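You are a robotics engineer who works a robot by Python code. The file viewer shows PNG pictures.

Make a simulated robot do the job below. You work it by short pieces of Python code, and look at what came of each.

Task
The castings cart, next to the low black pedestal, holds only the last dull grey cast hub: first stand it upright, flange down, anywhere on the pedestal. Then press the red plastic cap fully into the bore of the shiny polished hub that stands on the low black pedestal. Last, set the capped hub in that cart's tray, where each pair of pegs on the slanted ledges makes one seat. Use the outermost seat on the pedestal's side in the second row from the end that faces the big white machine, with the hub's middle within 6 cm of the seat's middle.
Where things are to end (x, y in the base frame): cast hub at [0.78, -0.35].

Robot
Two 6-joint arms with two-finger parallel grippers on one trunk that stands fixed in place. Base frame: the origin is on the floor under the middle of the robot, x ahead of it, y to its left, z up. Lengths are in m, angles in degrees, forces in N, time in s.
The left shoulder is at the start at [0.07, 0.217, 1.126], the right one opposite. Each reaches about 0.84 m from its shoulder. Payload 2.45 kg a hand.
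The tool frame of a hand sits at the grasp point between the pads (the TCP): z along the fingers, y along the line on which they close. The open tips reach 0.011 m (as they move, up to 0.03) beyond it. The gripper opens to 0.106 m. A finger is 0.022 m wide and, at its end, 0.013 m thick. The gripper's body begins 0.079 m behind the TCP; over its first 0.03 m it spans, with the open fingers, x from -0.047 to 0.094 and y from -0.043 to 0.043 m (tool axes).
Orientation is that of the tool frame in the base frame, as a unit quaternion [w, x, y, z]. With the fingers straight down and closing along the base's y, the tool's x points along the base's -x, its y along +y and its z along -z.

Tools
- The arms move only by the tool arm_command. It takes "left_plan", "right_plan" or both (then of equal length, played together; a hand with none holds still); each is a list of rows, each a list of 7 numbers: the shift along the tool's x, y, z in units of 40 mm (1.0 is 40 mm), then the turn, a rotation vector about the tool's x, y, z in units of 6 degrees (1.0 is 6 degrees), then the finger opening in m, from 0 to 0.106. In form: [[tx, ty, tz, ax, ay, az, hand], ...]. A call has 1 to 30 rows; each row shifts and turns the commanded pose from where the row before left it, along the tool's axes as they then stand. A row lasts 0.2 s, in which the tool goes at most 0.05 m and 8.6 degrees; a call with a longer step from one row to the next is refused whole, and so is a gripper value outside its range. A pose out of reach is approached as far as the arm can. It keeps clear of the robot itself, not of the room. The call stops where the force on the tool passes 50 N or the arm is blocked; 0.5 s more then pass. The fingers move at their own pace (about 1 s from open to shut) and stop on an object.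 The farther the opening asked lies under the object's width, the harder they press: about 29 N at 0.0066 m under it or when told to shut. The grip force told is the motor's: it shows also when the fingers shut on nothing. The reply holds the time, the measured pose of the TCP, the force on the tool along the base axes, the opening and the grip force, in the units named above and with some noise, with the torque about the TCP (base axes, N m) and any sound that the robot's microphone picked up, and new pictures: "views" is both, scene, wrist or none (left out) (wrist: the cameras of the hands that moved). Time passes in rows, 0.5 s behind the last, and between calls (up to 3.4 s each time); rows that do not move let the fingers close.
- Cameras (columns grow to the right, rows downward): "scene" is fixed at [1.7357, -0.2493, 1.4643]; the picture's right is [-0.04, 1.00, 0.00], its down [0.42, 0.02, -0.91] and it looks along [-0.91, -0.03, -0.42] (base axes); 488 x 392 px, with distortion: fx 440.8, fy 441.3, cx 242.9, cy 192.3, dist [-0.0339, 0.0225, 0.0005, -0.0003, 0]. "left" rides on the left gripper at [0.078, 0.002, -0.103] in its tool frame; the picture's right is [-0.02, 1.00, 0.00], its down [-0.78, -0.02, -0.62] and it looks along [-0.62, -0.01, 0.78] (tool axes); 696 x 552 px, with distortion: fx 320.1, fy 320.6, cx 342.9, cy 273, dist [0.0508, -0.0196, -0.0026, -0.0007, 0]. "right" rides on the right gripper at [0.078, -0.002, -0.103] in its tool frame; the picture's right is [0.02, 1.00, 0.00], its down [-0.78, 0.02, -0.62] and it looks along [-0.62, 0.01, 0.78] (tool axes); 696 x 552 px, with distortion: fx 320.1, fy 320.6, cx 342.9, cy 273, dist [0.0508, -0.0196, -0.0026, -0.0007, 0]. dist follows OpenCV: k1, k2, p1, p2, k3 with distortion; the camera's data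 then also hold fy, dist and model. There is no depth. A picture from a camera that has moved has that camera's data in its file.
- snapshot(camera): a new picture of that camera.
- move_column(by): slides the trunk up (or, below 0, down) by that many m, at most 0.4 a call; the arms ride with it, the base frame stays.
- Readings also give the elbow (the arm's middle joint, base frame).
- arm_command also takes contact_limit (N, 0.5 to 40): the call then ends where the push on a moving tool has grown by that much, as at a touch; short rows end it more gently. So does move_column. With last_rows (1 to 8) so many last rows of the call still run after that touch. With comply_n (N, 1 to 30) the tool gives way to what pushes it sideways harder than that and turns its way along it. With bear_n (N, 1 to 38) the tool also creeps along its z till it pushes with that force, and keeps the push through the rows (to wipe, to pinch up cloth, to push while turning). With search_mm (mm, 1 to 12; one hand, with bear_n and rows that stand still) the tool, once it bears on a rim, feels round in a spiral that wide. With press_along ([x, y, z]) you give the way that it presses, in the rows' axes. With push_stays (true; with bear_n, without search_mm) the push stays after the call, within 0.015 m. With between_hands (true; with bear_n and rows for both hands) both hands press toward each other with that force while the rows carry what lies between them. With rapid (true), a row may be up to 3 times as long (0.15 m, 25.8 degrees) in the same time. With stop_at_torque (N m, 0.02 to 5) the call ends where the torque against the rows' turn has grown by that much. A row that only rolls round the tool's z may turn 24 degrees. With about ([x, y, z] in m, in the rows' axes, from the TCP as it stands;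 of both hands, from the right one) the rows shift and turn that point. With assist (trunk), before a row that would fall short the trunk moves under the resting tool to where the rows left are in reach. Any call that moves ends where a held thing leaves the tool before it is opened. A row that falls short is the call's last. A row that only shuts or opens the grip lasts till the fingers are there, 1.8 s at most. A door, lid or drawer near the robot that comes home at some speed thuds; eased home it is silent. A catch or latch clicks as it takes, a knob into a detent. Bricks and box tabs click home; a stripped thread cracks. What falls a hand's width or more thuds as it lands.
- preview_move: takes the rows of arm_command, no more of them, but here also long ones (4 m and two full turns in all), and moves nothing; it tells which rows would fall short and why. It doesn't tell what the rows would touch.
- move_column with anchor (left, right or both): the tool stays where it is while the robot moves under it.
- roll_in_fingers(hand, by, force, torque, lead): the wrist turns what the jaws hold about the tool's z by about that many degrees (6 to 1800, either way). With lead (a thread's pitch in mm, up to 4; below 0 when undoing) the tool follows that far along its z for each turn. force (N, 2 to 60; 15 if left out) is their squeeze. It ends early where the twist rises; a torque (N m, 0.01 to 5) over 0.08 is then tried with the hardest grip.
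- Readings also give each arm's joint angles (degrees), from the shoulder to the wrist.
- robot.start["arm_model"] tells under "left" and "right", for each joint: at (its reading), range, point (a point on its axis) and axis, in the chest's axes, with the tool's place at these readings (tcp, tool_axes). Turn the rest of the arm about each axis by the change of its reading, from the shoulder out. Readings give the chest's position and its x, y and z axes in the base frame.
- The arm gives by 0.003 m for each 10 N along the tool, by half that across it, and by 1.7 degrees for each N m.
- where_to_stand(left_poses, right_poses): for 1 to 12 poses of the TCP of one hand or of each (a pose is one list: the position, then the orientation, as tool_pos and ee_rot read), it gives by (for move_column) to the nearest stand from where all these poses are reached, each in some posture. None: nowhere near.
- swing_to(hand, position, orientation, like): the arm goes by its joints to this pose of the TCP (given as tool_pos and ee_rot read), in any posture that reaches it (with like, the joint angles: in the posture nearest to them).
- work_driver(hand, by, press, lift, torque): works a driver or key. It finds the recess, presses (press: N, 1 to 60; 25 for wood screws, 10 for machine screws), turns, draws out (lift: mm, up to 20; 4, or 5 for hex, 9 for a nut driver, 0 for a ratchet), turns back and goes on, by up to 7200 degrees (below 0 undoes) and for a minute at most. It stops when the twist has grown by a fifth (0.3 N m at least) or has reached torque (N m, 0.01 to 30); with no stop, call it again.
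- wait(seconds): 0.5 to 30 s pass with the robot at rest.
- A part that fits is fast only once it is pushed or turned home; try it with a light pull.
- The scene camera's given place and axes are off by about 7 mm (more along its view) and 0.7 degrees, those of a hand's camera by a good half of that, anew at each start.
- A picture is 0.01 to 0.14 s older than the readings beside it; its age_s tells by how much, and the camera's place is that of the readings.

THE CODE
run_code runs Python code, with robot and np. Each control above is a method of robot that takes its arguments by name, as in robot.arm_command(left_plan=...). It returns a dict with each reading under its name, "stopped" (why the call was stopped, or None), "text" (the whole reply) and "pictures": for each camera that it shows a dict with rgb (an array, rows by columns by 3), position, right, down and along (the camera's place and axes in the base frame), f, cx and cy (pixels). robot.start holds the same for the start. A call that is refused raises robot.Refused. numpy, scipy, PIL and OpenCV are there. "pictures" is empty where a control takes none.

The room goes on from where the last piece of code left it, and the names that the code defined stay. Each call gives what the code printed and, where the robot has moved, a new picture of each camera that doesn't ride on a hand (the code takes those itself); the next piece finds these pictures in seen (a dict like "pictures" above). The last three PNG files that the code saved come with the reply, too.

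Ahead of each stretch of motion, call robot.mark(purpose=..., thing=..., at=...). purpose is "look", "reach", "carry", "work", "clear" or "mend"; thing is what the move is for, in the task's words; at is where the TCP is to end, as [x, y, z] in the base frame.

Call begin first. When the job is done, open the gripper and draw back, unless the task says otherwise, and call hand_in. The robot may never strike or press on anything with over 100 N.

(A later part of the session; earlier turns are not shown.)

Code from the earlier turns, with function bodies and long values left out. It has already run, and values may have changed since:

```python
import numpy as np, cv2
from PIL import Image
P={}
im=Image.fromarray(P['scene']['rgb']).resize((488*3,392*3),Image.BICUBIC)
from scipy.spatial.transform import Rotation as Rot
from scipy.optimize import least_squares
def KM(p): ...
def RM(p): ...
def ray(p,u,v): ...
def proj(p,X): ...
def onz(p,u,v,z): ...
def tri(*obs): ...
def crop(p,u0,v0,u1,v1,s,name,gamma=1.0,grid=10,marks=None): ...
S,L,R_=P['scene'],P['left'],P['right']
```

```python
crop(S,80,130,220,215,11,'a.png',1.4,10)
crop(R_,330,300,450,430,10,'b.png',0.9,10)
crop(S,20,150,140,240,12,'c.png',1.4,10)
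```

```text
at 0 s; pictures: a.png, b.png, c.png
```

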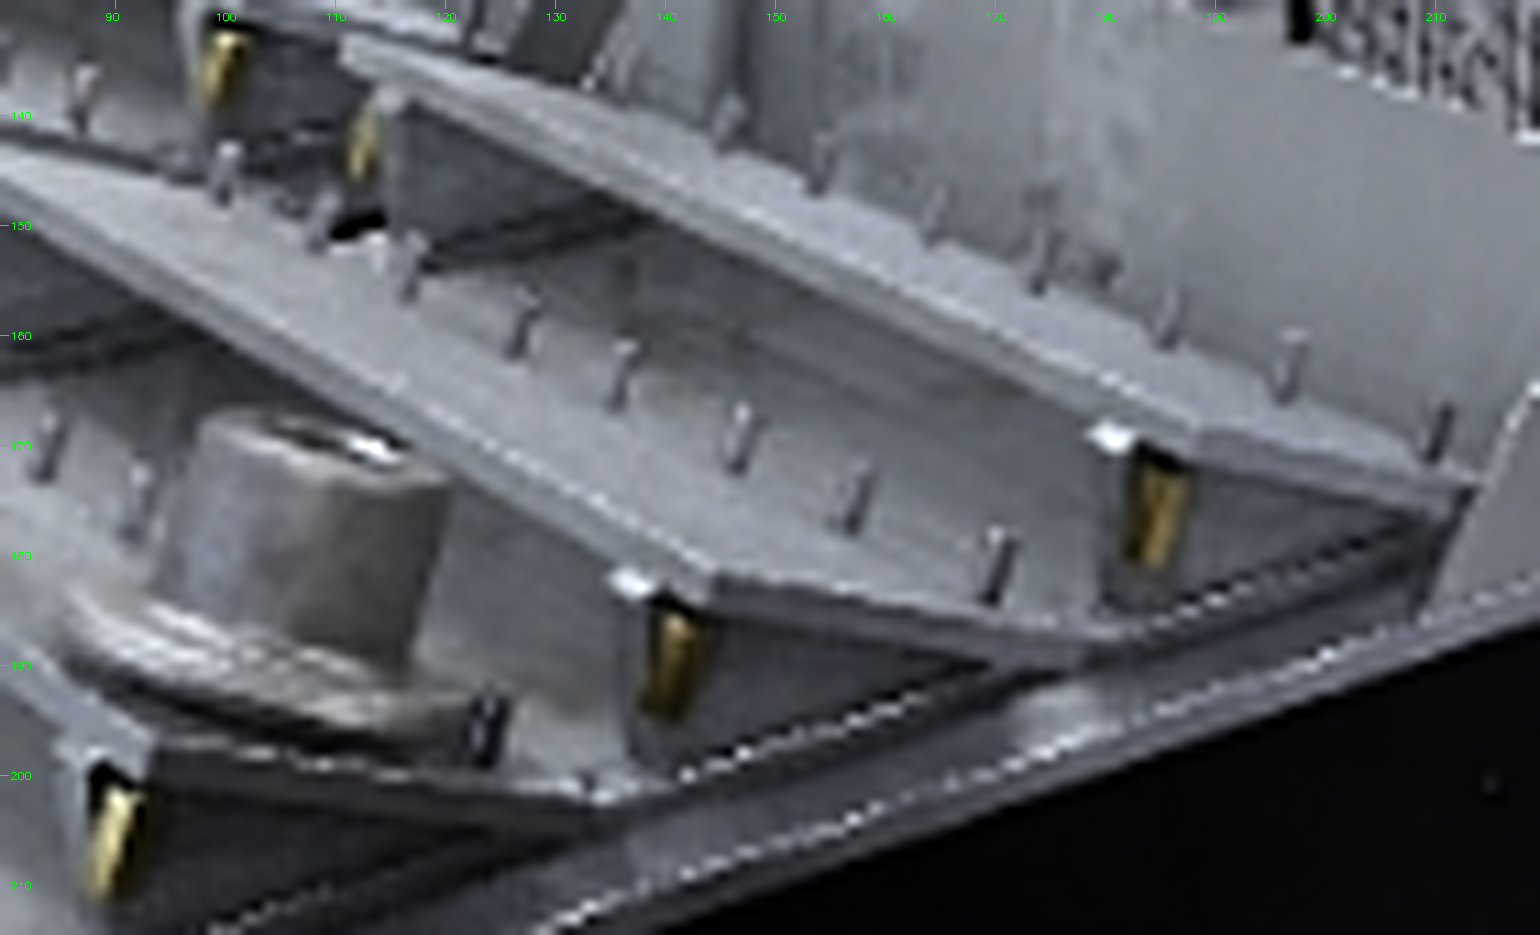

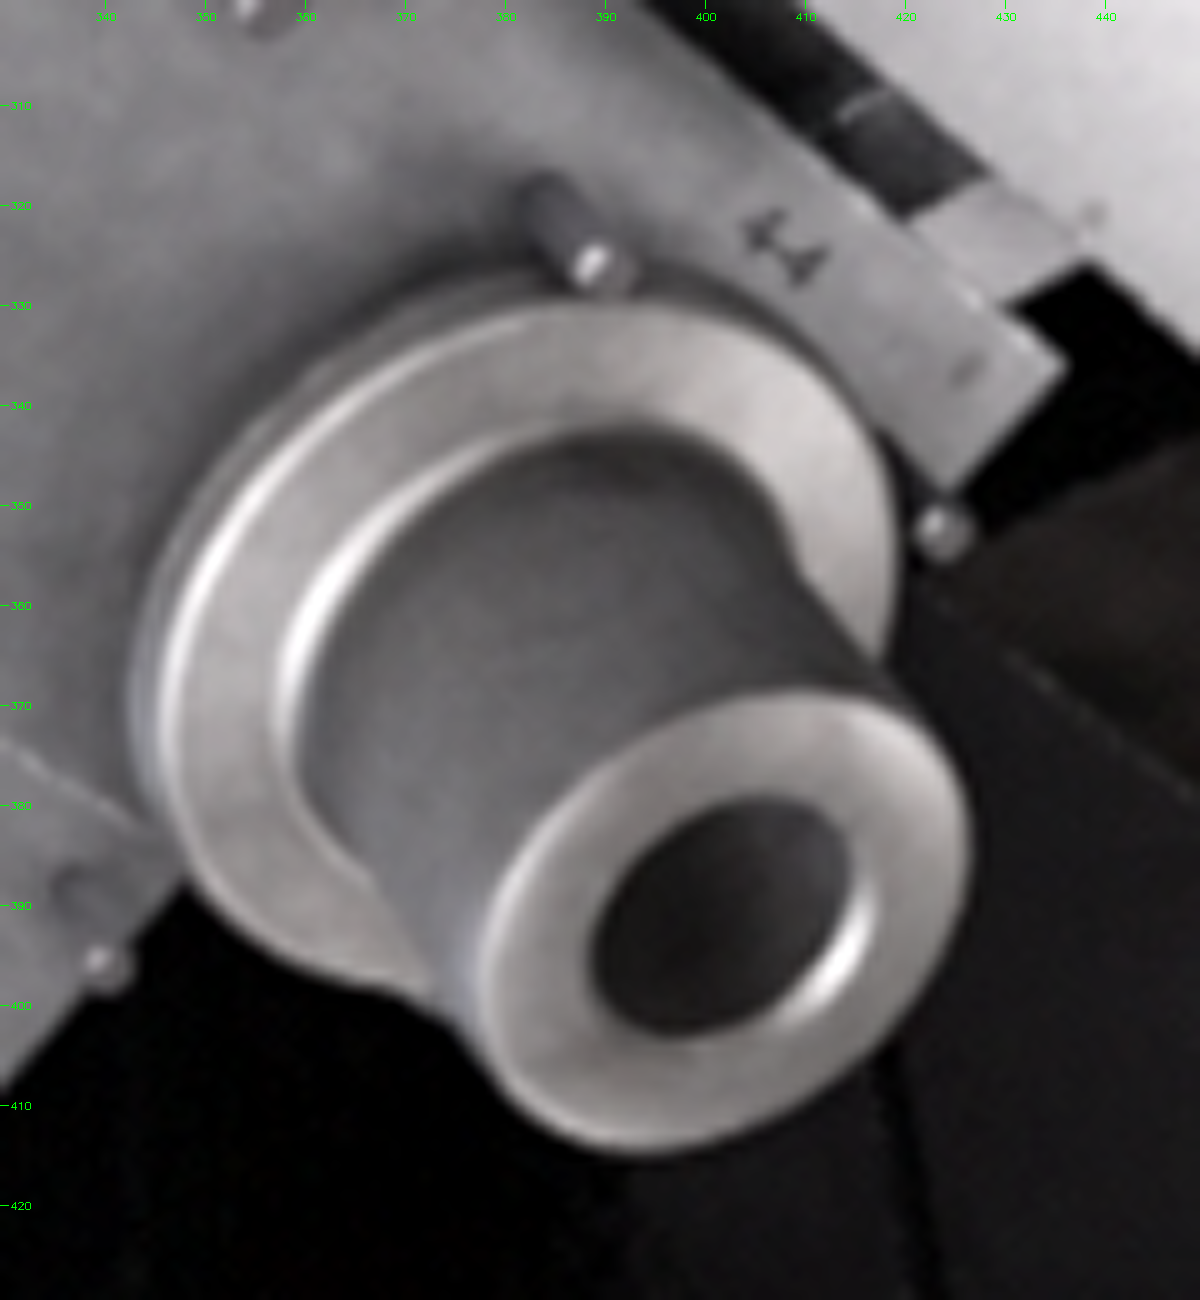

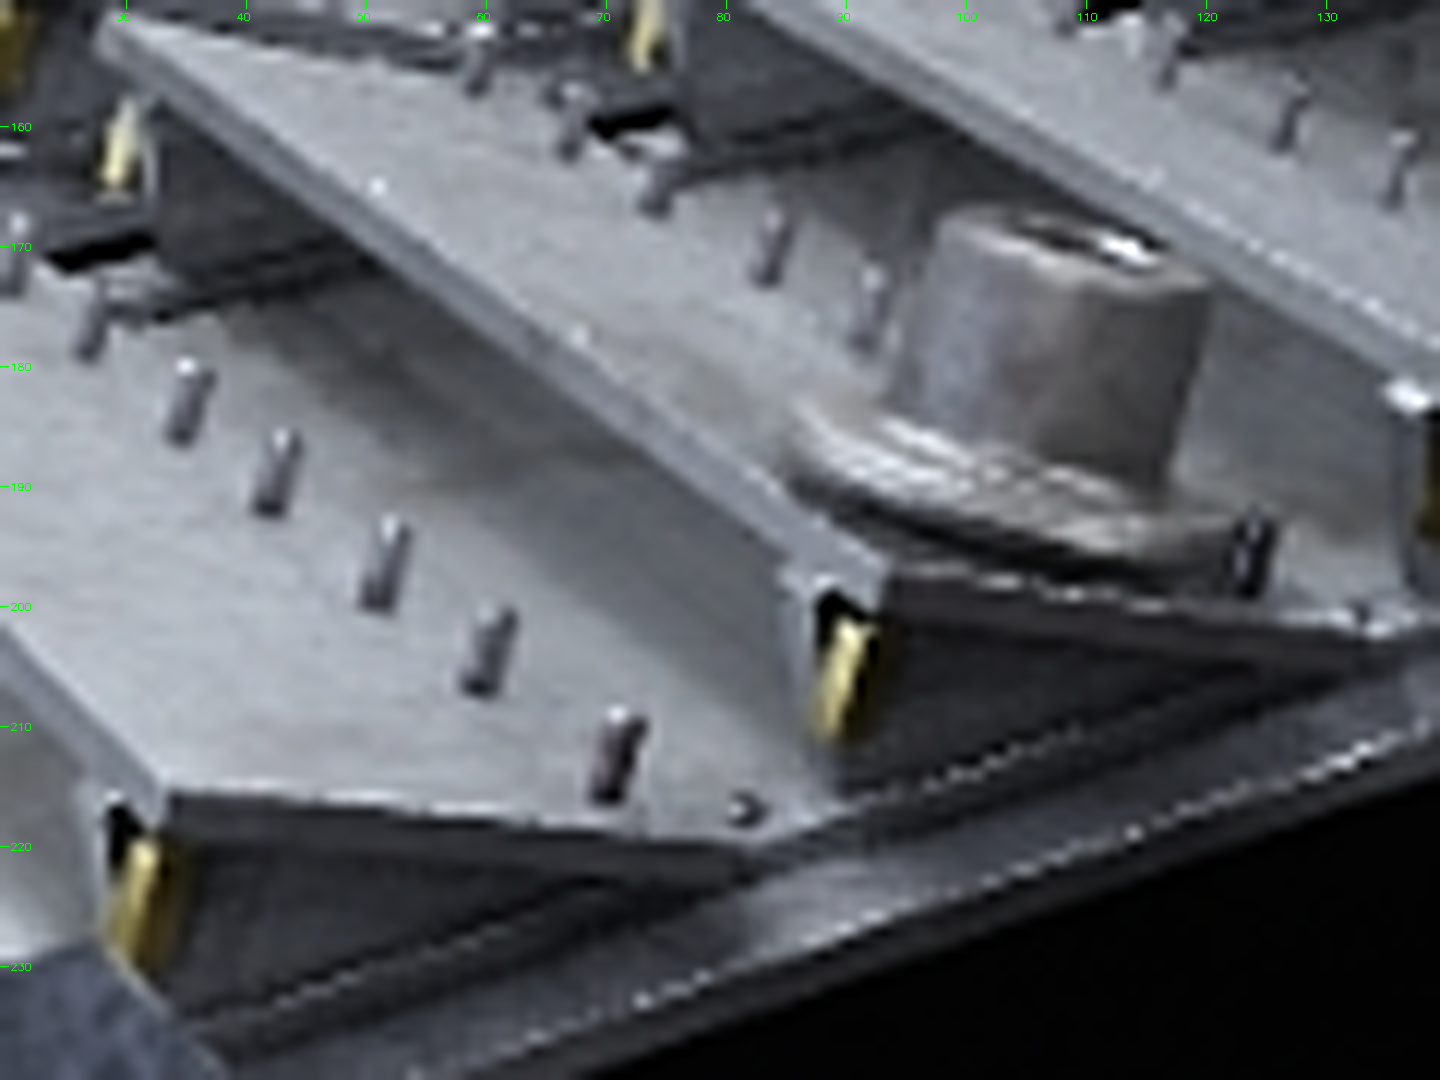

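```python
def qR(q): return Rot.from_quat([q[1],q[2],q[3],q[0]]).as_matrix()
def Rq(Rm):
    q=Rot.from_matrix(Rm).as_quat(); return [float(q[3]),float(q[0]),float(q[1]),float(q[2])]
PIC={'S0':('scene',S),'L0':('left',L),'R0':('right',R_)}
OBS=[]
def ob(name,**k):
    for pid,uv in k.items(): OBS.append((name,pid,uv[0],uv[1],uv[2] if len(uv)>2 else 0.7))
ob('holeA',S0=(185,300.7),R0=(480,358.5),L0=(18,353.3))
ob('holeB',S0=(266.4,366),R0=(535,407.5),L0=(150.7,400.7))
ob('holeC',S0=(348.3,305.3),L0=(208.3,347.7))
ob('pedR',S0=(402.7,307.7),L0=(269.5,345.3))
ob('pedF',R0=(518,430),L0=(169.5,425.5))
ob('pol',S0=(272.3,230.8),R0=(676.5,302.5),L0=(24,284))
ob('cast',S0=(108.7,170.2),R0=(402.2,391.3))
ob('5-3b',S0=(147.3,167),R0=(478.5,216.3))
ob('5-3a',S0=(136.5,161),R0=(437,161))
ob('5-2b',S0=(127.7,156.5),R0=(389.5,101))
ob('5-2a',S0=(117.3,151.5),R0=(321,11))
ob('4-4b',S0=(124.3,192.5),R0=(423.8,352.8))
ob('4-3a',S0=(92.7,172),R0=(310,263))
ob('4-2b',S0=(84.3,167.5),R0=(263.5,225.5))
ob('4-2a',S0=(75,162),R0=(196,174))
ob('4-1b',S0=(67.5,157.3),R0=(121,116))
ob('4-1a',S0=(59.7,152.3),R0=(11,29))
ob('3-4b',S0=(71.7,209),R0=(340,396))
ob('3-4a',S0=(61.3,200.5),R0=(305,375))
ob('3-3b',S0=(52.4,193),R0=(271.5,355))
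ob('3-3a',S0=(43.3,186),R0=(227.5,331))
ob('c5',S0=(144.3,181.7),R0=(473.5,355.5))
ob('c6',S0=(188,168.3),R0=(616,289))
ob('c3',S0=(33.5,215.3),R0=(303,437))
CAL={'scene':np.zeros(6),'left':np.zeros(6),'right':np.zeros(6)}
def corr(cam,p,d=None):
    d=CAL[cam] if d is None else d
    Rm=RM(p).T
    u,_,vt=np.linalg.svd(Rm);Rm=u@vt
    q=dict(p); q['position']=np.array(p['position'])+Rm@d[:3]
    R2=Rm@Rot.from_rotvec(d[3:]).as_matrix()
    q['right'],q['down'],q['along']=R2.T
    return q
def C(pid): return corr(*PIC[pid])
PT={}
def BA(extra=None,verbose=True):
    names=sorted({o[0] for o in OBS if sum(1 for k in OBS if k[0]==o[0])>1})
    X0=[tri(*[(C(o[1]),o[2],o[3]) for o in OBS if o[0]==n])[0] for n in names]
    cams=['scene','left','right']
    sig={'scene':np.array([.005,.005,.009]+[np.radians(.5)]*3),'left':np.array([.003]*3+[np.radians(.3)]*3)};sig['right']=sig['left']
    obs=[o for o in OBS if o[0] in names]
    def f(x):
        d={c:x[6*i:6*i+6] for i,c in enumerate(cams)}
        X=dict(zip(names,x[18:].reshape(-1,3)))
        r=[]
        for pid,(c,p) in PIC.items():
            oo=[o for o in obs if o[1]==pid]
            if not oo: continue
            uv=proj(corr(c,p,d[c]),[X[o[0]] for o in oo])
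            r.append(((uv-np.array([o[2:4] for o in oo]))/np.array([[o[4]] for o in oo])).ravel())
        r+= [d[c]/sig[c] for c in cams]
        if extra: r.append(np.ravel(extra(X,d)))
        return np.concatenate(r)
    s=least_squares(f,np.concatenate([CAL[c] for c in cams]+X0),loss='soft_l1',x_scale=0.01)
    for i,c in enumerate(cams): CAL[c]=s.x[6*i:6*i+6]
    PT.update(zip(names,s.x[18:].reshape(-1,3)))
    if verbose:
        for c in cams: print(c,(CAL[c][:3]*1000).round(1),np.degrees(CAL[c][3:]).round(2))
        for n in names:
            print(n,PT[n].round(4),[(o[1],(proj(C(o[1]),PT[n])[0]-o[2:4]).round(1).tolist()) for o in obs if o[0]==n])
def flat(X,d):
    z=[X[n][2] for n in ['holeA','holeB','holeC','pedR','pedF']]
    return (np.array(z)-np.mean(z))/0.001
BA(flat)
```

```text
scene [-0.6 -3.   0.3] [ 0.6  -0.35 -0.24]
left [ 0.5 -0.4 -0.4] [0.05 0.08 0.37]
right [-0.3  0.2  1.4] [-0.05 -0.07  0.04]
3-3a [ 0.5098 -0.9246  0.9194] [('S0', [0.2, 0.1]), ('R0', [-0.1, 0.1])]
3-3b [ 0.5602 -0.8726  0.9195] [('S0', [0.3, 0.2]), ('R0', [-0.1, 0.1])]
3-4a [ 0.6082 -0.8268  0.9193] [('S0', [-0.4, -0.1]), ('R0', [0.2, -0.1])]
3-4b [ 0.6637 -0.7726  0.9205] [('S0', [-0.2, -0.1]), ('R0', [0.1, -0.1])]
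4-1a [ 0.196  -1.0083  0.9203] [('S0', [-0.1, -0.1]), ('R0', [0.0, -0.0])]
4-1b [ 0.2499 -0.9551  0.9201] [('S0', [0.1, 0.1]), ('R0', [-0.0, 0.0])]
4-2a [ 0.2959 -0.9086  0.9197] [('S0', [0.1, 0.1]), ('R0', [-0.0, 0.0])]
4-2b [ 0.3476 -0.8552  0.9197] [('S0', [0.2, 0.0]), ('R0', [-0.0, 0.0])]
4-3a [ 0.3925 -0.8098  0.9219] [('S0', [-0.0, -0.0]), ('R0', [0.0, -0.0])]
4-4b [ 0.5486 -0.6561  0.9208] [('S0', [0.3, -0.0]), ('R0', [-0.1, 0.0])]
5-2a [ 0.1804 -0.7923  0.9208] [('S0', [-0.2, 0.0]), ('R0', [0.0, -0.0])]
5-2b [ 0.2329 -0.7395  0.9201] [('S0', [-0.8, 0.1]), ('R0', [0.1, -0.0])]
5-3a [ 0.2789 -0.6924  0.9206] [('S0', [-0.2, 0.0]), ('R0', [0.0, -0.0])]
5-3b [ 0.3331 -0.6398  0.9196] [('S0', [-0.0, 0.0]), ('R0', [0.0, -0.0])]
c3 [ 0.7517 -0.8349  0.9453] [('S0', [-0.5, -0.2]), ('R0', [0.3, -0.2])]
c5 [ 0.5208 -0.6013  0.945 ] [('S0', [-0.1, 0.0]), ('R0', [0.1, -0.0])]
c6 [ 0.403  -0.4849  0.9458] [('S0', [0.4, -0.3]), ('R0', [-0.1, -0.0])]
cast [ 0.5377 -0.6979  0.9875] [('S0', [0.6, 0.0]), ('R0', [-0.2, 0.1])]
holeA [ 0.81   -0.4404  0.7325] [('S0', [0.2, 0.2]), ('R0', [-0.2, 0.0]), ('L0', [0.0, -0.3])]
holeB [ 1.0222 -0.2292  0.7322] [('S0', [-0.1, 0.0]), ('R0', [0.0, -0.2]), ('L0', [0.1, 0.1])]
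holeC [ 0.81   -0.0165  0.7323] [('S0', [-0.0, 0.2]), ('L0', [0.0, -0.2])]
pedF [ 1.1561 -0.2281  0.7318] [('R0', [0.2, 0.4]), ('L0', [-0.2, -0.1])]
pedR [0.8108 0.1227 0.7316] [('S0', [-0.2, -0.5]), ('L0', [0.2, 0.4])]
pol [ 0.5535 -0.2095  0.8038] [('S0', [0.3, 0.0]), ('R0', [-0.1, 0.0]), ('L0', [-0.1, -0.0])]
at 0 s; pictures: none, as the robot has not moved
```

```python
U=np.array([1,1,0])/2**.5; W=np.array([1,-1,0])/2**.5; Z=np.array([0,0,1.])
def cp(pts,u0,v0,s): return np.array(pts,float)/s+[u0-.5,v0-.5]
def circ_res(p,pts,c,n,r):
    out=[]
    for u,v in pts:
        d=ray(p,u,v);o=p['position'];X=o+d*((c-o)@n)/(d@n); out.append(np.linalg.norm(X-c)-r)
    return np.array(out)
top=cp([(800,690),(900,705),(960,790),(972,860),(950,950),(880,1045),(760,1125),(640,1155),(540,1120),(480,1030),(478,960),(520,860),(600,770),(700,710)],330,300,10)
fl=cp([(600,302),(700,308),(800,355),(880,460),(897,560),(880,650),(350,985),(250,940),(180,860),(158,740),(175,620),(250,480),(400,355),(500,317)],330,300,10)
fb=cp([(128,700),(145,580),(220,440),(330,335),(480,272)],330,300,10)
def nn(a,b): v=Z-W*np.tan(a)+U*np.tan(b); return v/np.linalg.norm(v)
def f(x):
    c=x[:3];n=nn(x[3],x[4])
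    return np.concatenate([circ_res(C('R0'),top,c,n,x[5]),circ_res(C('R0'),fl,c-n*x[6],n,x[7]),circ_res(C('R0'),fb,c-n*x[8],n,x[7]),(c-PT['cast'])*0.5])*1000
s=least_squares(f,list(PT['cast'])+[.3,0,.03,.06,.055,.07]);print(s.x.round(4),np.degrees(s.x[3:5]),np.abs(s.fun).max())
# ledge plane
for n in ['c3','c5','c6','4-4b','5-3b','5-3a','3-4b','3-4a','cast']: print(n,(PT[n]@U).round(4),(PT[n]@W).round(4),PT[n][2].round(4))
d=ray(C('R0'),436.3,336);o=C('R0')['position'];X=o+d*((PT['c5']-o)@U)/(d@U);print('row4 low corner',X@W,X[2])
print('machine base',onz(C('S0'),413,243,0),onz(C('S0'),487,268,0))
# polished
ptop=cp([(430,160),(500,178),(535,220),(500,258),(430,272),(355,255),(322,218),(355,178)],230,210,10)
pfl=cp([(242,370),(270,430),(340,462),(430,474),(520,460),(590,420),(608,375),(570,325),(280,322)],230,210,10)
def f(x):
    c=x[:3]
    a=cp([(0,485),(30,445),(100,440),(180,470),(240,530),(245,575),(190,600),(100,585),(25,540)],0,180,5)
    b=cp([(45,350),(70,305),(130,280),(220,275),(320,315),(400,385),(440,470),(420,525),(340,545)],0,180,5)
    return np.concatenate([circ_res(C('S0'),ptop,c,Z,x[3]),circ_res(C('S0'),pfl,c-Z*x[4],Z,x[5]),circ_res(C('L0'),a,c,Z,x[3]),circ_res(C('L0'),b,c-Z*x[4],Z,x[5])])*1000
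s=least_squares(f,list(PT['pol'])+[.03,.06,.055]);print(s.x.round(4),np.abs(s.fun).max())
ctop=cp([(762,718),(790,672),(860,652),(935,675),(962,720),(935,760),(865,774),(790,755)],230,210,10)
for z in [.75,.755,.76]:
    s=least_squares(lambda x:circ_res(C('S0'),ctop,np.array([x[0],x[1],z]),Z,x[2]),[.73,-.08,.025]);print(z,s.x.round(4),proj(C('R0'),[s.x[0],s.x[1],z]))
print('ped',[onz(C('S0'),*uv,.732).round(3) for uv in [(132.8,299.8),(402.7,307.7)]],onz(C('L0'),9,209.5,.732))
```

```text
[ 5.380e-01 -6.974e-01  9.882e-01  4.454e-01  4.000e-04  3.360e-02
  5.580e-02  5.580e-02  6.750e-02] [2.55216071e+01 2.06034282e-02] 0.9704593287191212
c3 -0.0588 1.1219 0.9453
c5 -0.0569 0.7934 0.945
c6 -0.0579 0.6278 0.9458
4-4b -0.076 0.8518 0.9208
5-3b -0.2169 0.6879 0.9196
5-3a -0.2924 0.6868 0.9206
3-4b -0.077 1.0156 0.9205
3-4a -0.1546 1.0147 0.9193
cast -0.1133 0.8737 0.9875
row4 low corner 0.8348814425266506 0.8884955787794644
machine base [-0.75695892  0.74406876  0.        ] [-0.48664231  1.09573586  0.        ]
[ 0.5538 -0.2095  0.8032  0.0339  0.0572  0.0572] 3.7301001221536207
0.75 [ 0.7304 -0.0933  0.0278] [[656.07167481 345.63398282]]
0.755 [ 0.7374 -0.0944  0.0276] [[655.28443292 349.57434725]]
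0.76 [ 0.7444 -0.0955  0.0274] [[654.49936222 353.50946741]]
ped [array([ 0.812, -0.579,  0.732]), array([0.813, 0.122, 0.732])] [ 0.45976345 -0.22696567  0.732     ]
at 0 s; pictures: none, as the robot has not moved
```

```python
AM=robot.start['arm_model']
def fk(q,hand='right',chest=(0.0011,-0.0023,1.1261)):
    m=AM[hand];Rm=np.eye(3);t=np.zeros(3);pts=[]
    for i in range(7):
        a=np.array(m['axis'][i]);p=np.array(m['point'][i]);pts.append(Rm@p+t+chest)
        if np.linalg.norm(a)<.5: continue
        Ri=Rot.from_rotvec(a/np.linalg.norm(a)*np.radians(q[i]-m['at'][i])).as_matrix()
        t=t+Rm@(p-Ri@p);Rm=Rm@Ri
    return Rm@np.array(m['tcp'])+t+chest, Rm@np.array(m['tool_axes']).T, np.array(pts)
def ik(pos,Rm,q0,hand='right',cz=1.1261):
    idx=[0,1,3,4,5,6];rg=np.array(AM[hand]['range'])[idx]
    def full(x): q=np.zeros(7);q[idx]=x;return q
    def f(x):
        p,R2,_=fk(full(x),hand,(0.0011,-0.0023,cz));return np.r_[(p-pos)*1000,np.degrees(Rot.from_matrix(R2@Rm.T).as_rotvec())*3]
    s=least_squares(f,np.clip(np.array(q0,float)[idx],rg[:,0]+.01,rg[:,1]-.01),bounds=(rg[:,0],rg[:,1]))
    return full(s.x),np.linalg.norm(s.fun)
q0=np.array(robot.start['right_joint angles'])
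for e in [2,10,20,30,40]:
    q=q0.copy();q[3]=e;p,_,pts=fk(q);print(e,np.linalg.norm(pts[5]-pts[1]))
# finger geometry in tool frame
Rt=qR(robot.start['right_ee_rot']);pt=np.array(robot.start['right_tool_pos'])
def totool(p,u,v,y,Rt=Rt,pt=pt):
    d=Rt.T@ray(p,u,v);o=Rt.T@(p['position']-pt);return o+d*(y-o[1])/d[1]
for uv in [(485,217),(469,263),(518,259),(494,307),(528,275),(504,322),(577,341),(540,391)]: print(uv,totool(C('R0'),*uv,0.053).round(4))
def Rtool(zdir,xhint):
    z=np.array(zdir,float);z/=np.linalg.norm(z);x=np.array(xhint,float);x=x-z*(x@z);x/=np.linalg.norm(x);return np.array([x,np.cross(z,x),z]).T
def tilt(az,th,camup=True):
    f=np.array([np.cos(np.radians(az)),np.sin(np.radians(az)),0]);t=np.radians(th)
    z=f*np.sin(t)-Z*np.cos(t);x=f*np.cos(t)+Z*np.sin(t)
    return Rtool(z,x if camup else -x)
for th in [25,30,35,40]:
    print(th,robot.where_to_stand(right_poses=[[0.78,-0.35,0.785]+Rq(tilt(-10.5,th))])['text'])
for th in [10,15,20,25]:
    print('cap',th,robot.where_to_stand(right_poses=[[0.73,-0.093,0.765]+Rq(tilt(10.5,th))])['text'])
```

```text
2 0.6209241107459266
10 0.6227931447760563
20 0.620869686973166
30 0.6142285909401102
40 0.6029206484458899
(485, 217) [0.018  0.053  0.0068]
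(469, 263) [-0.0042  0.053   0.0071]
(518, 259) [ 0.0191  0.053  -0.022 ]
(494, 307) [-0.0029  0.053  -0.0208]
(528, 275) [ 0.0186  0.053  -0.0293]
(504, 322) [-0.0019  0.053  -0.0289]
(577, 341) [ 0.0189  0.053  -0.054 ]
(540, 391) [-0.0023  0.053  -0.0539]
25 by: None
30 by: None
35 by: None
40 by: None
cap 10 by: None
cap 15 by: None
cap 20 by: None
cap 25 by: None
at 0 s; pictures: scene
```

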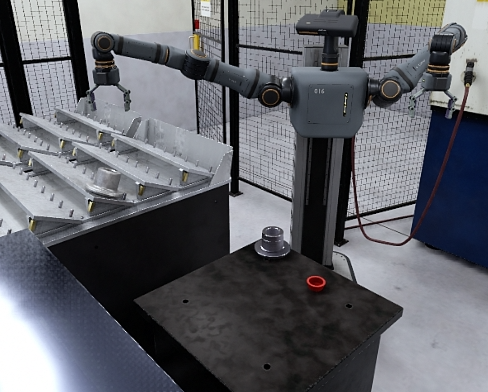

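```python
rng=np.random.default_rng(0)
def allik(pos,Rm,hand='right',cz=1.1261,n=14):
    rg=np.array(AM[hand]['range']);out=[];best=1e9
    for i in range(n):
        q,e=ik(np.array(pos),Rm,rg[:,0]+rng.random(7)*(rg[:,1]-rg[:,0]),hand,cz);best=min(best,e)
        if e<.5 and not any(np.abs(q-o).max()<3 for o in out): out.append(q)
    return [o.round(0).tolist() for o in out] or round(best,1)
for up in [True,False]:
  for th in [30,40]:
    print('place',up,th,allik([.78,-.35,.785],tilt(-10.5,th,up),cz=1.0), robot.where_to_stand(right_poses=[[0.78,-0.35,0.785]+Rq(tilt(-10.5,th,up))])['text'])
  for th in [20,30]:
    print('cap',up,th,allik([.73,-.093,.765],tilt(10.5,th,up),cz=1.0), robot.where_to_stand(right_poses=[[0.73,-0.093,0.765]+Rq(tilt(10.5,th,up))])['text'])
  print('pick',up,allik([.55,-.71,.97],tilt(-45,58,up)))
crop(R_,130,190,240,320,10,'a.png',0.6,10)
crop(R_,450,190,560,320,10,'b.png',0.6,10)
```

```text
place True 30 16.8 by: None
place True 40 13.0 by: None
cap True 20 17.7 by: None
cap True 30 12.6 by: None
pick True [[-19.0, 101.0, 0.0, 82.0, -135.0, 37.0, 75.0], [5.0, 79.0, 0.0, 82.0, 36.0, -50.0, -128.0], [5.0, 79.0, 0.0, 82.0, -144.0, 50.0, 52.0], [-19.0, 101.0, 0.0, 82.0, 45.0, -37.0, -105.0]]
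place False 30 [[72.0, 11.0, 0.0, 29.0, 3.0, -71.0, 1.0]] by: None
place False 40 [[58.0, 12.0, 0.0, 51.0, 5.0, -69.0, 3.0]] by: -0.1
cap False 20 [[64.0, -12.0, 0.0, 43.0, -5.0, -87.0, -2.0]] by: None
cap False 30 [[53.0, -13.0, 0.0, 60.0, -6.0, -84.0, -3.0]] by: -0.1
pick False [[5.0, 79.0, 0.0, 82.0, 36.0, -50.0, 52.0], [-19.0, 101.0, 0.0, 82.0, -135.0, 37.0, -105.0], [-19.0, 101.0, 0.0, 82.0, 45.0, -37.0, 75.0]]
at 0 s; pictures: scene, a.png, b.png
```

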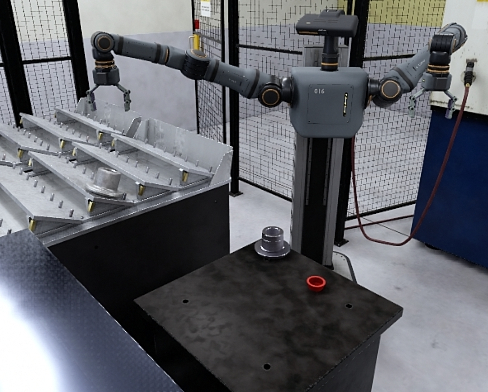

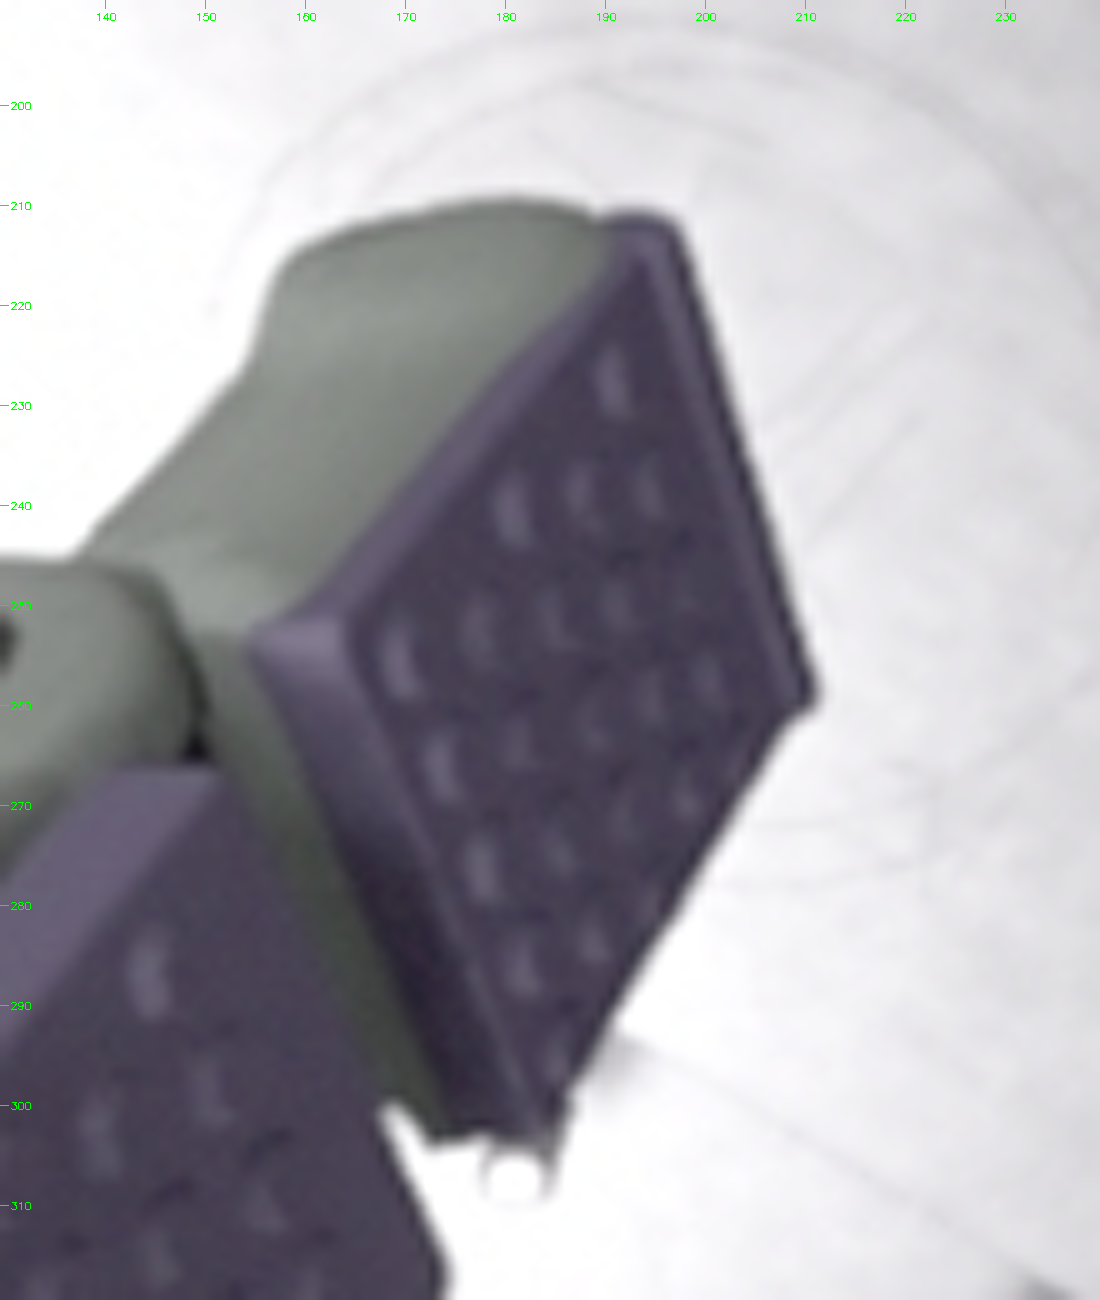

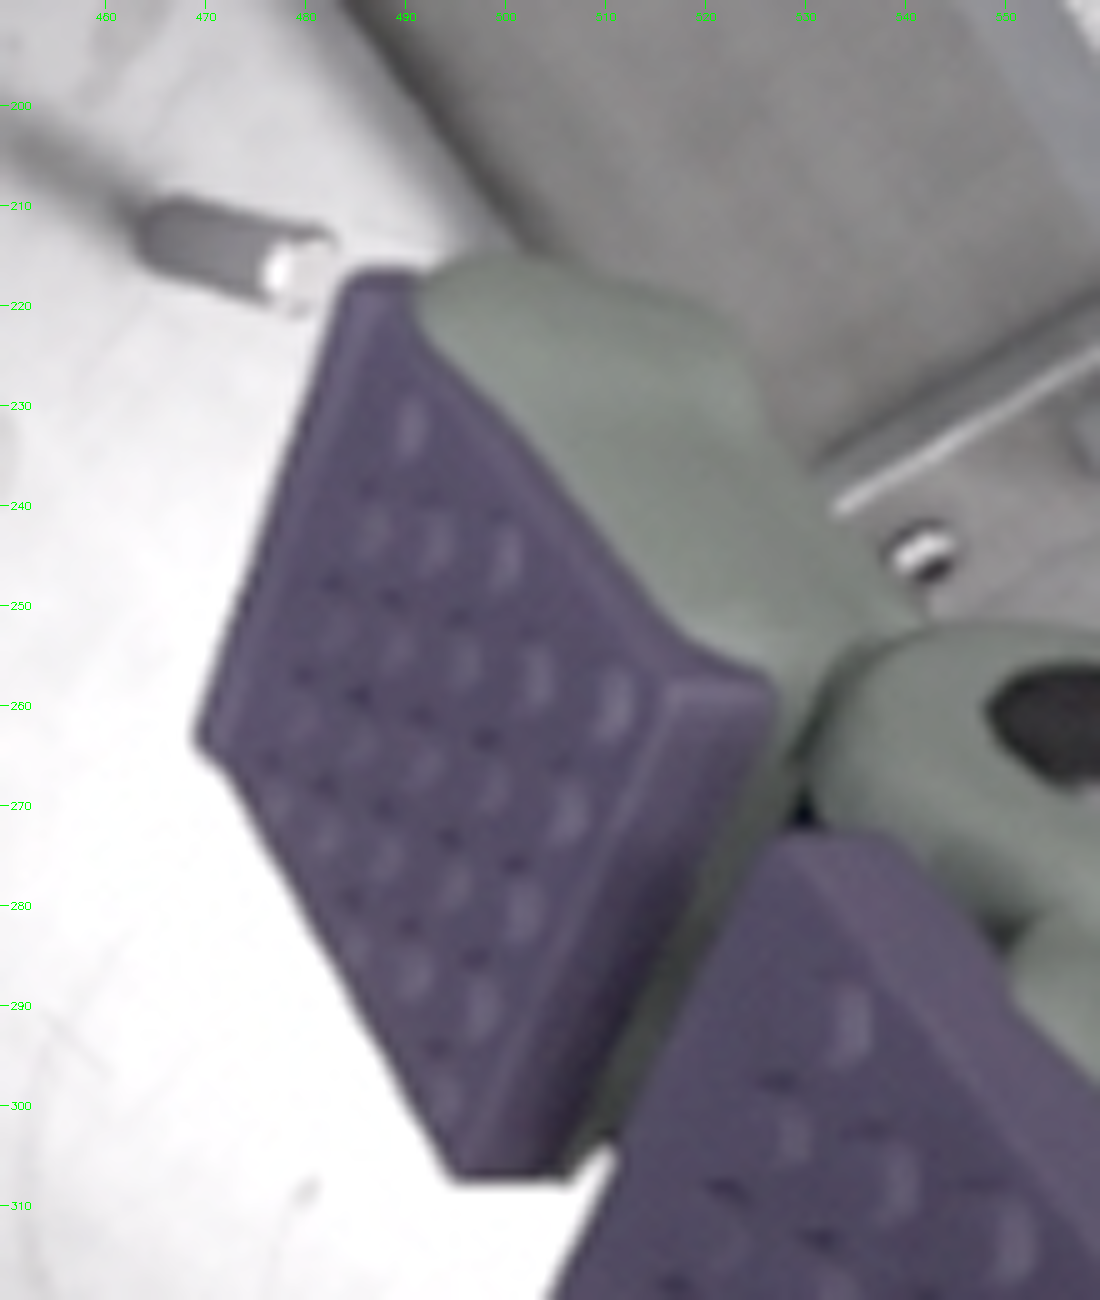

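```python
padL=[(197,211.5),(211,259),(164,252),(185,302)];padR=[(484,217),(469,263.5),(516.5,258),(495,307)]
for a,b in zip(padL,padR):
    p=C('R0');o=Rt.T@(p['position']-pt);da=Rt.T@ray(p,*a);db=Rt.T@ray(p,*b)
    da/=da[2];db/=db[2];t=0.106/(db[1]-da[1]);print((o+da*t).round(4),(o+db*t).round(4))
print('cam in tool',Rt.T@(R_['position']-pt), qR(robot.start['left_ee_rot']).T@(L['position']-np.array(robot.start['left_tool_pos'])))
for th in [35,40]:
  for az in [-45,-35,-25,5,15,25]:
    Rm=tilt(az,th);p=np.array([.78,-.35,.779])-0.01*Rm[:,2]
    print(th,az,allik(p,Rm,cz=1.0,n=8),robot.where_to_stand(right_poses=[list(p)+Rq(Rm)])['text'])
```

```text
[ 0.0198 -0.055   0.0035] [0.0197 0.051  0.0035]
[-0.0015 -0.0549  0.0032] [-0.0015  0.0511  0.0032]
[ 0.0207 -0.0548 -0.0238] [ 0.0208  0.0512 -0.0238]
[ 0.0001 -0.0546 -0.0237] [-0.0001  0.0514 -0.0237]
cam in tool [ 0.0785 -0.0021 -0.1044] [ 0.07940579  0.00083138 -0.10389807]
35 -45 [[76.0, 4.0, 0.0, 20.0, -23.0, -70.0, -136.0]] by: None
35 -35 [[68.0, 6.0, 0.0, 36.0, -15.0, -74.0, -149.0]] by: None
35 -25 15.5 by: None
35 5 [[64.0, 15.0, 0.0, 42.0, 17.0, -73.0, 164.0]] by: None
35 15 [[67.0, 17.0, 0.0, 35.0, 23.0, -73.0, 150.0]] by: None
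35 25 [[79.0, 18.0, 0.0, 14.0, 28.0, -68.0, 134.0]] by: None
40 -45 [[68.0, 3.0, 0.0, 34.0, -26.0, -72.0, -136.0]] by: None
40 -35 [[62.0, 5.0, 0.0, 45.0, -18.0, -73.0, -149.0]] by: None
40 -25 [[58.0, 8.0, 0.0, 51.0, -9.0, -72.0, -160.0]] by: -0.1
40 5 [[58.0, 16.0, 0.0, 51.0, 20.0, -71.0, 164.0]] by: -0.1
40 15 [[61.0, 18.0, 0.0, 44.0, 28.0, -71.0, 151.0]] by: None
40 25 [[67.0, 19.0, 0.0, 32.0, 34.0, -71.0, 136.0]] by: None
at 0 s; pictures: scene
```

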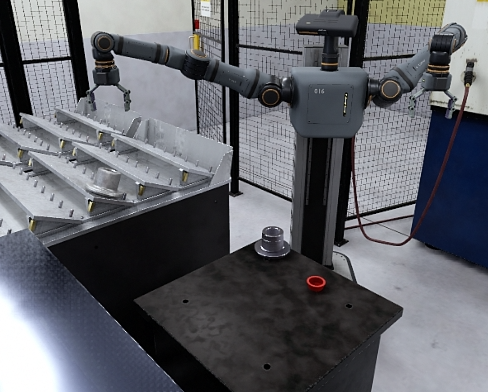

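```python
imgs=[robot.snapshot(camera='scene')['pictures']['scene']['rgb'].astype(float) for i in range(6)]
Sa=dict(C('S0'));Sa['rgb']=np.mean(imgs,0).astype(np.uint8)
def padpts(pos,Rm,w=0.106,zt=0.011):
    return [np.array(pos)+Rm@np.array([x,y,z]) for x in (-.011,.011) for y in (-w/2,w/2) for z in (zt,zt-0.028)]
crop(Sa,75,60,145,120,18,'a.png',0.8,10,marks=proj(Sa,padpts(pt,Rt)))
crop(Sa,398,65,468,125,18,'b.png',0.8,10,marks=proj(Sa,padpts(robot.start['left_tool_pos'],qR(robot.start['left_ee_rot']))))
crop(Sa,295,265,335,300,30,'c.png',0.8,5)
```

```text
at 0 s; pictures: a.png, b.png, c.png
```

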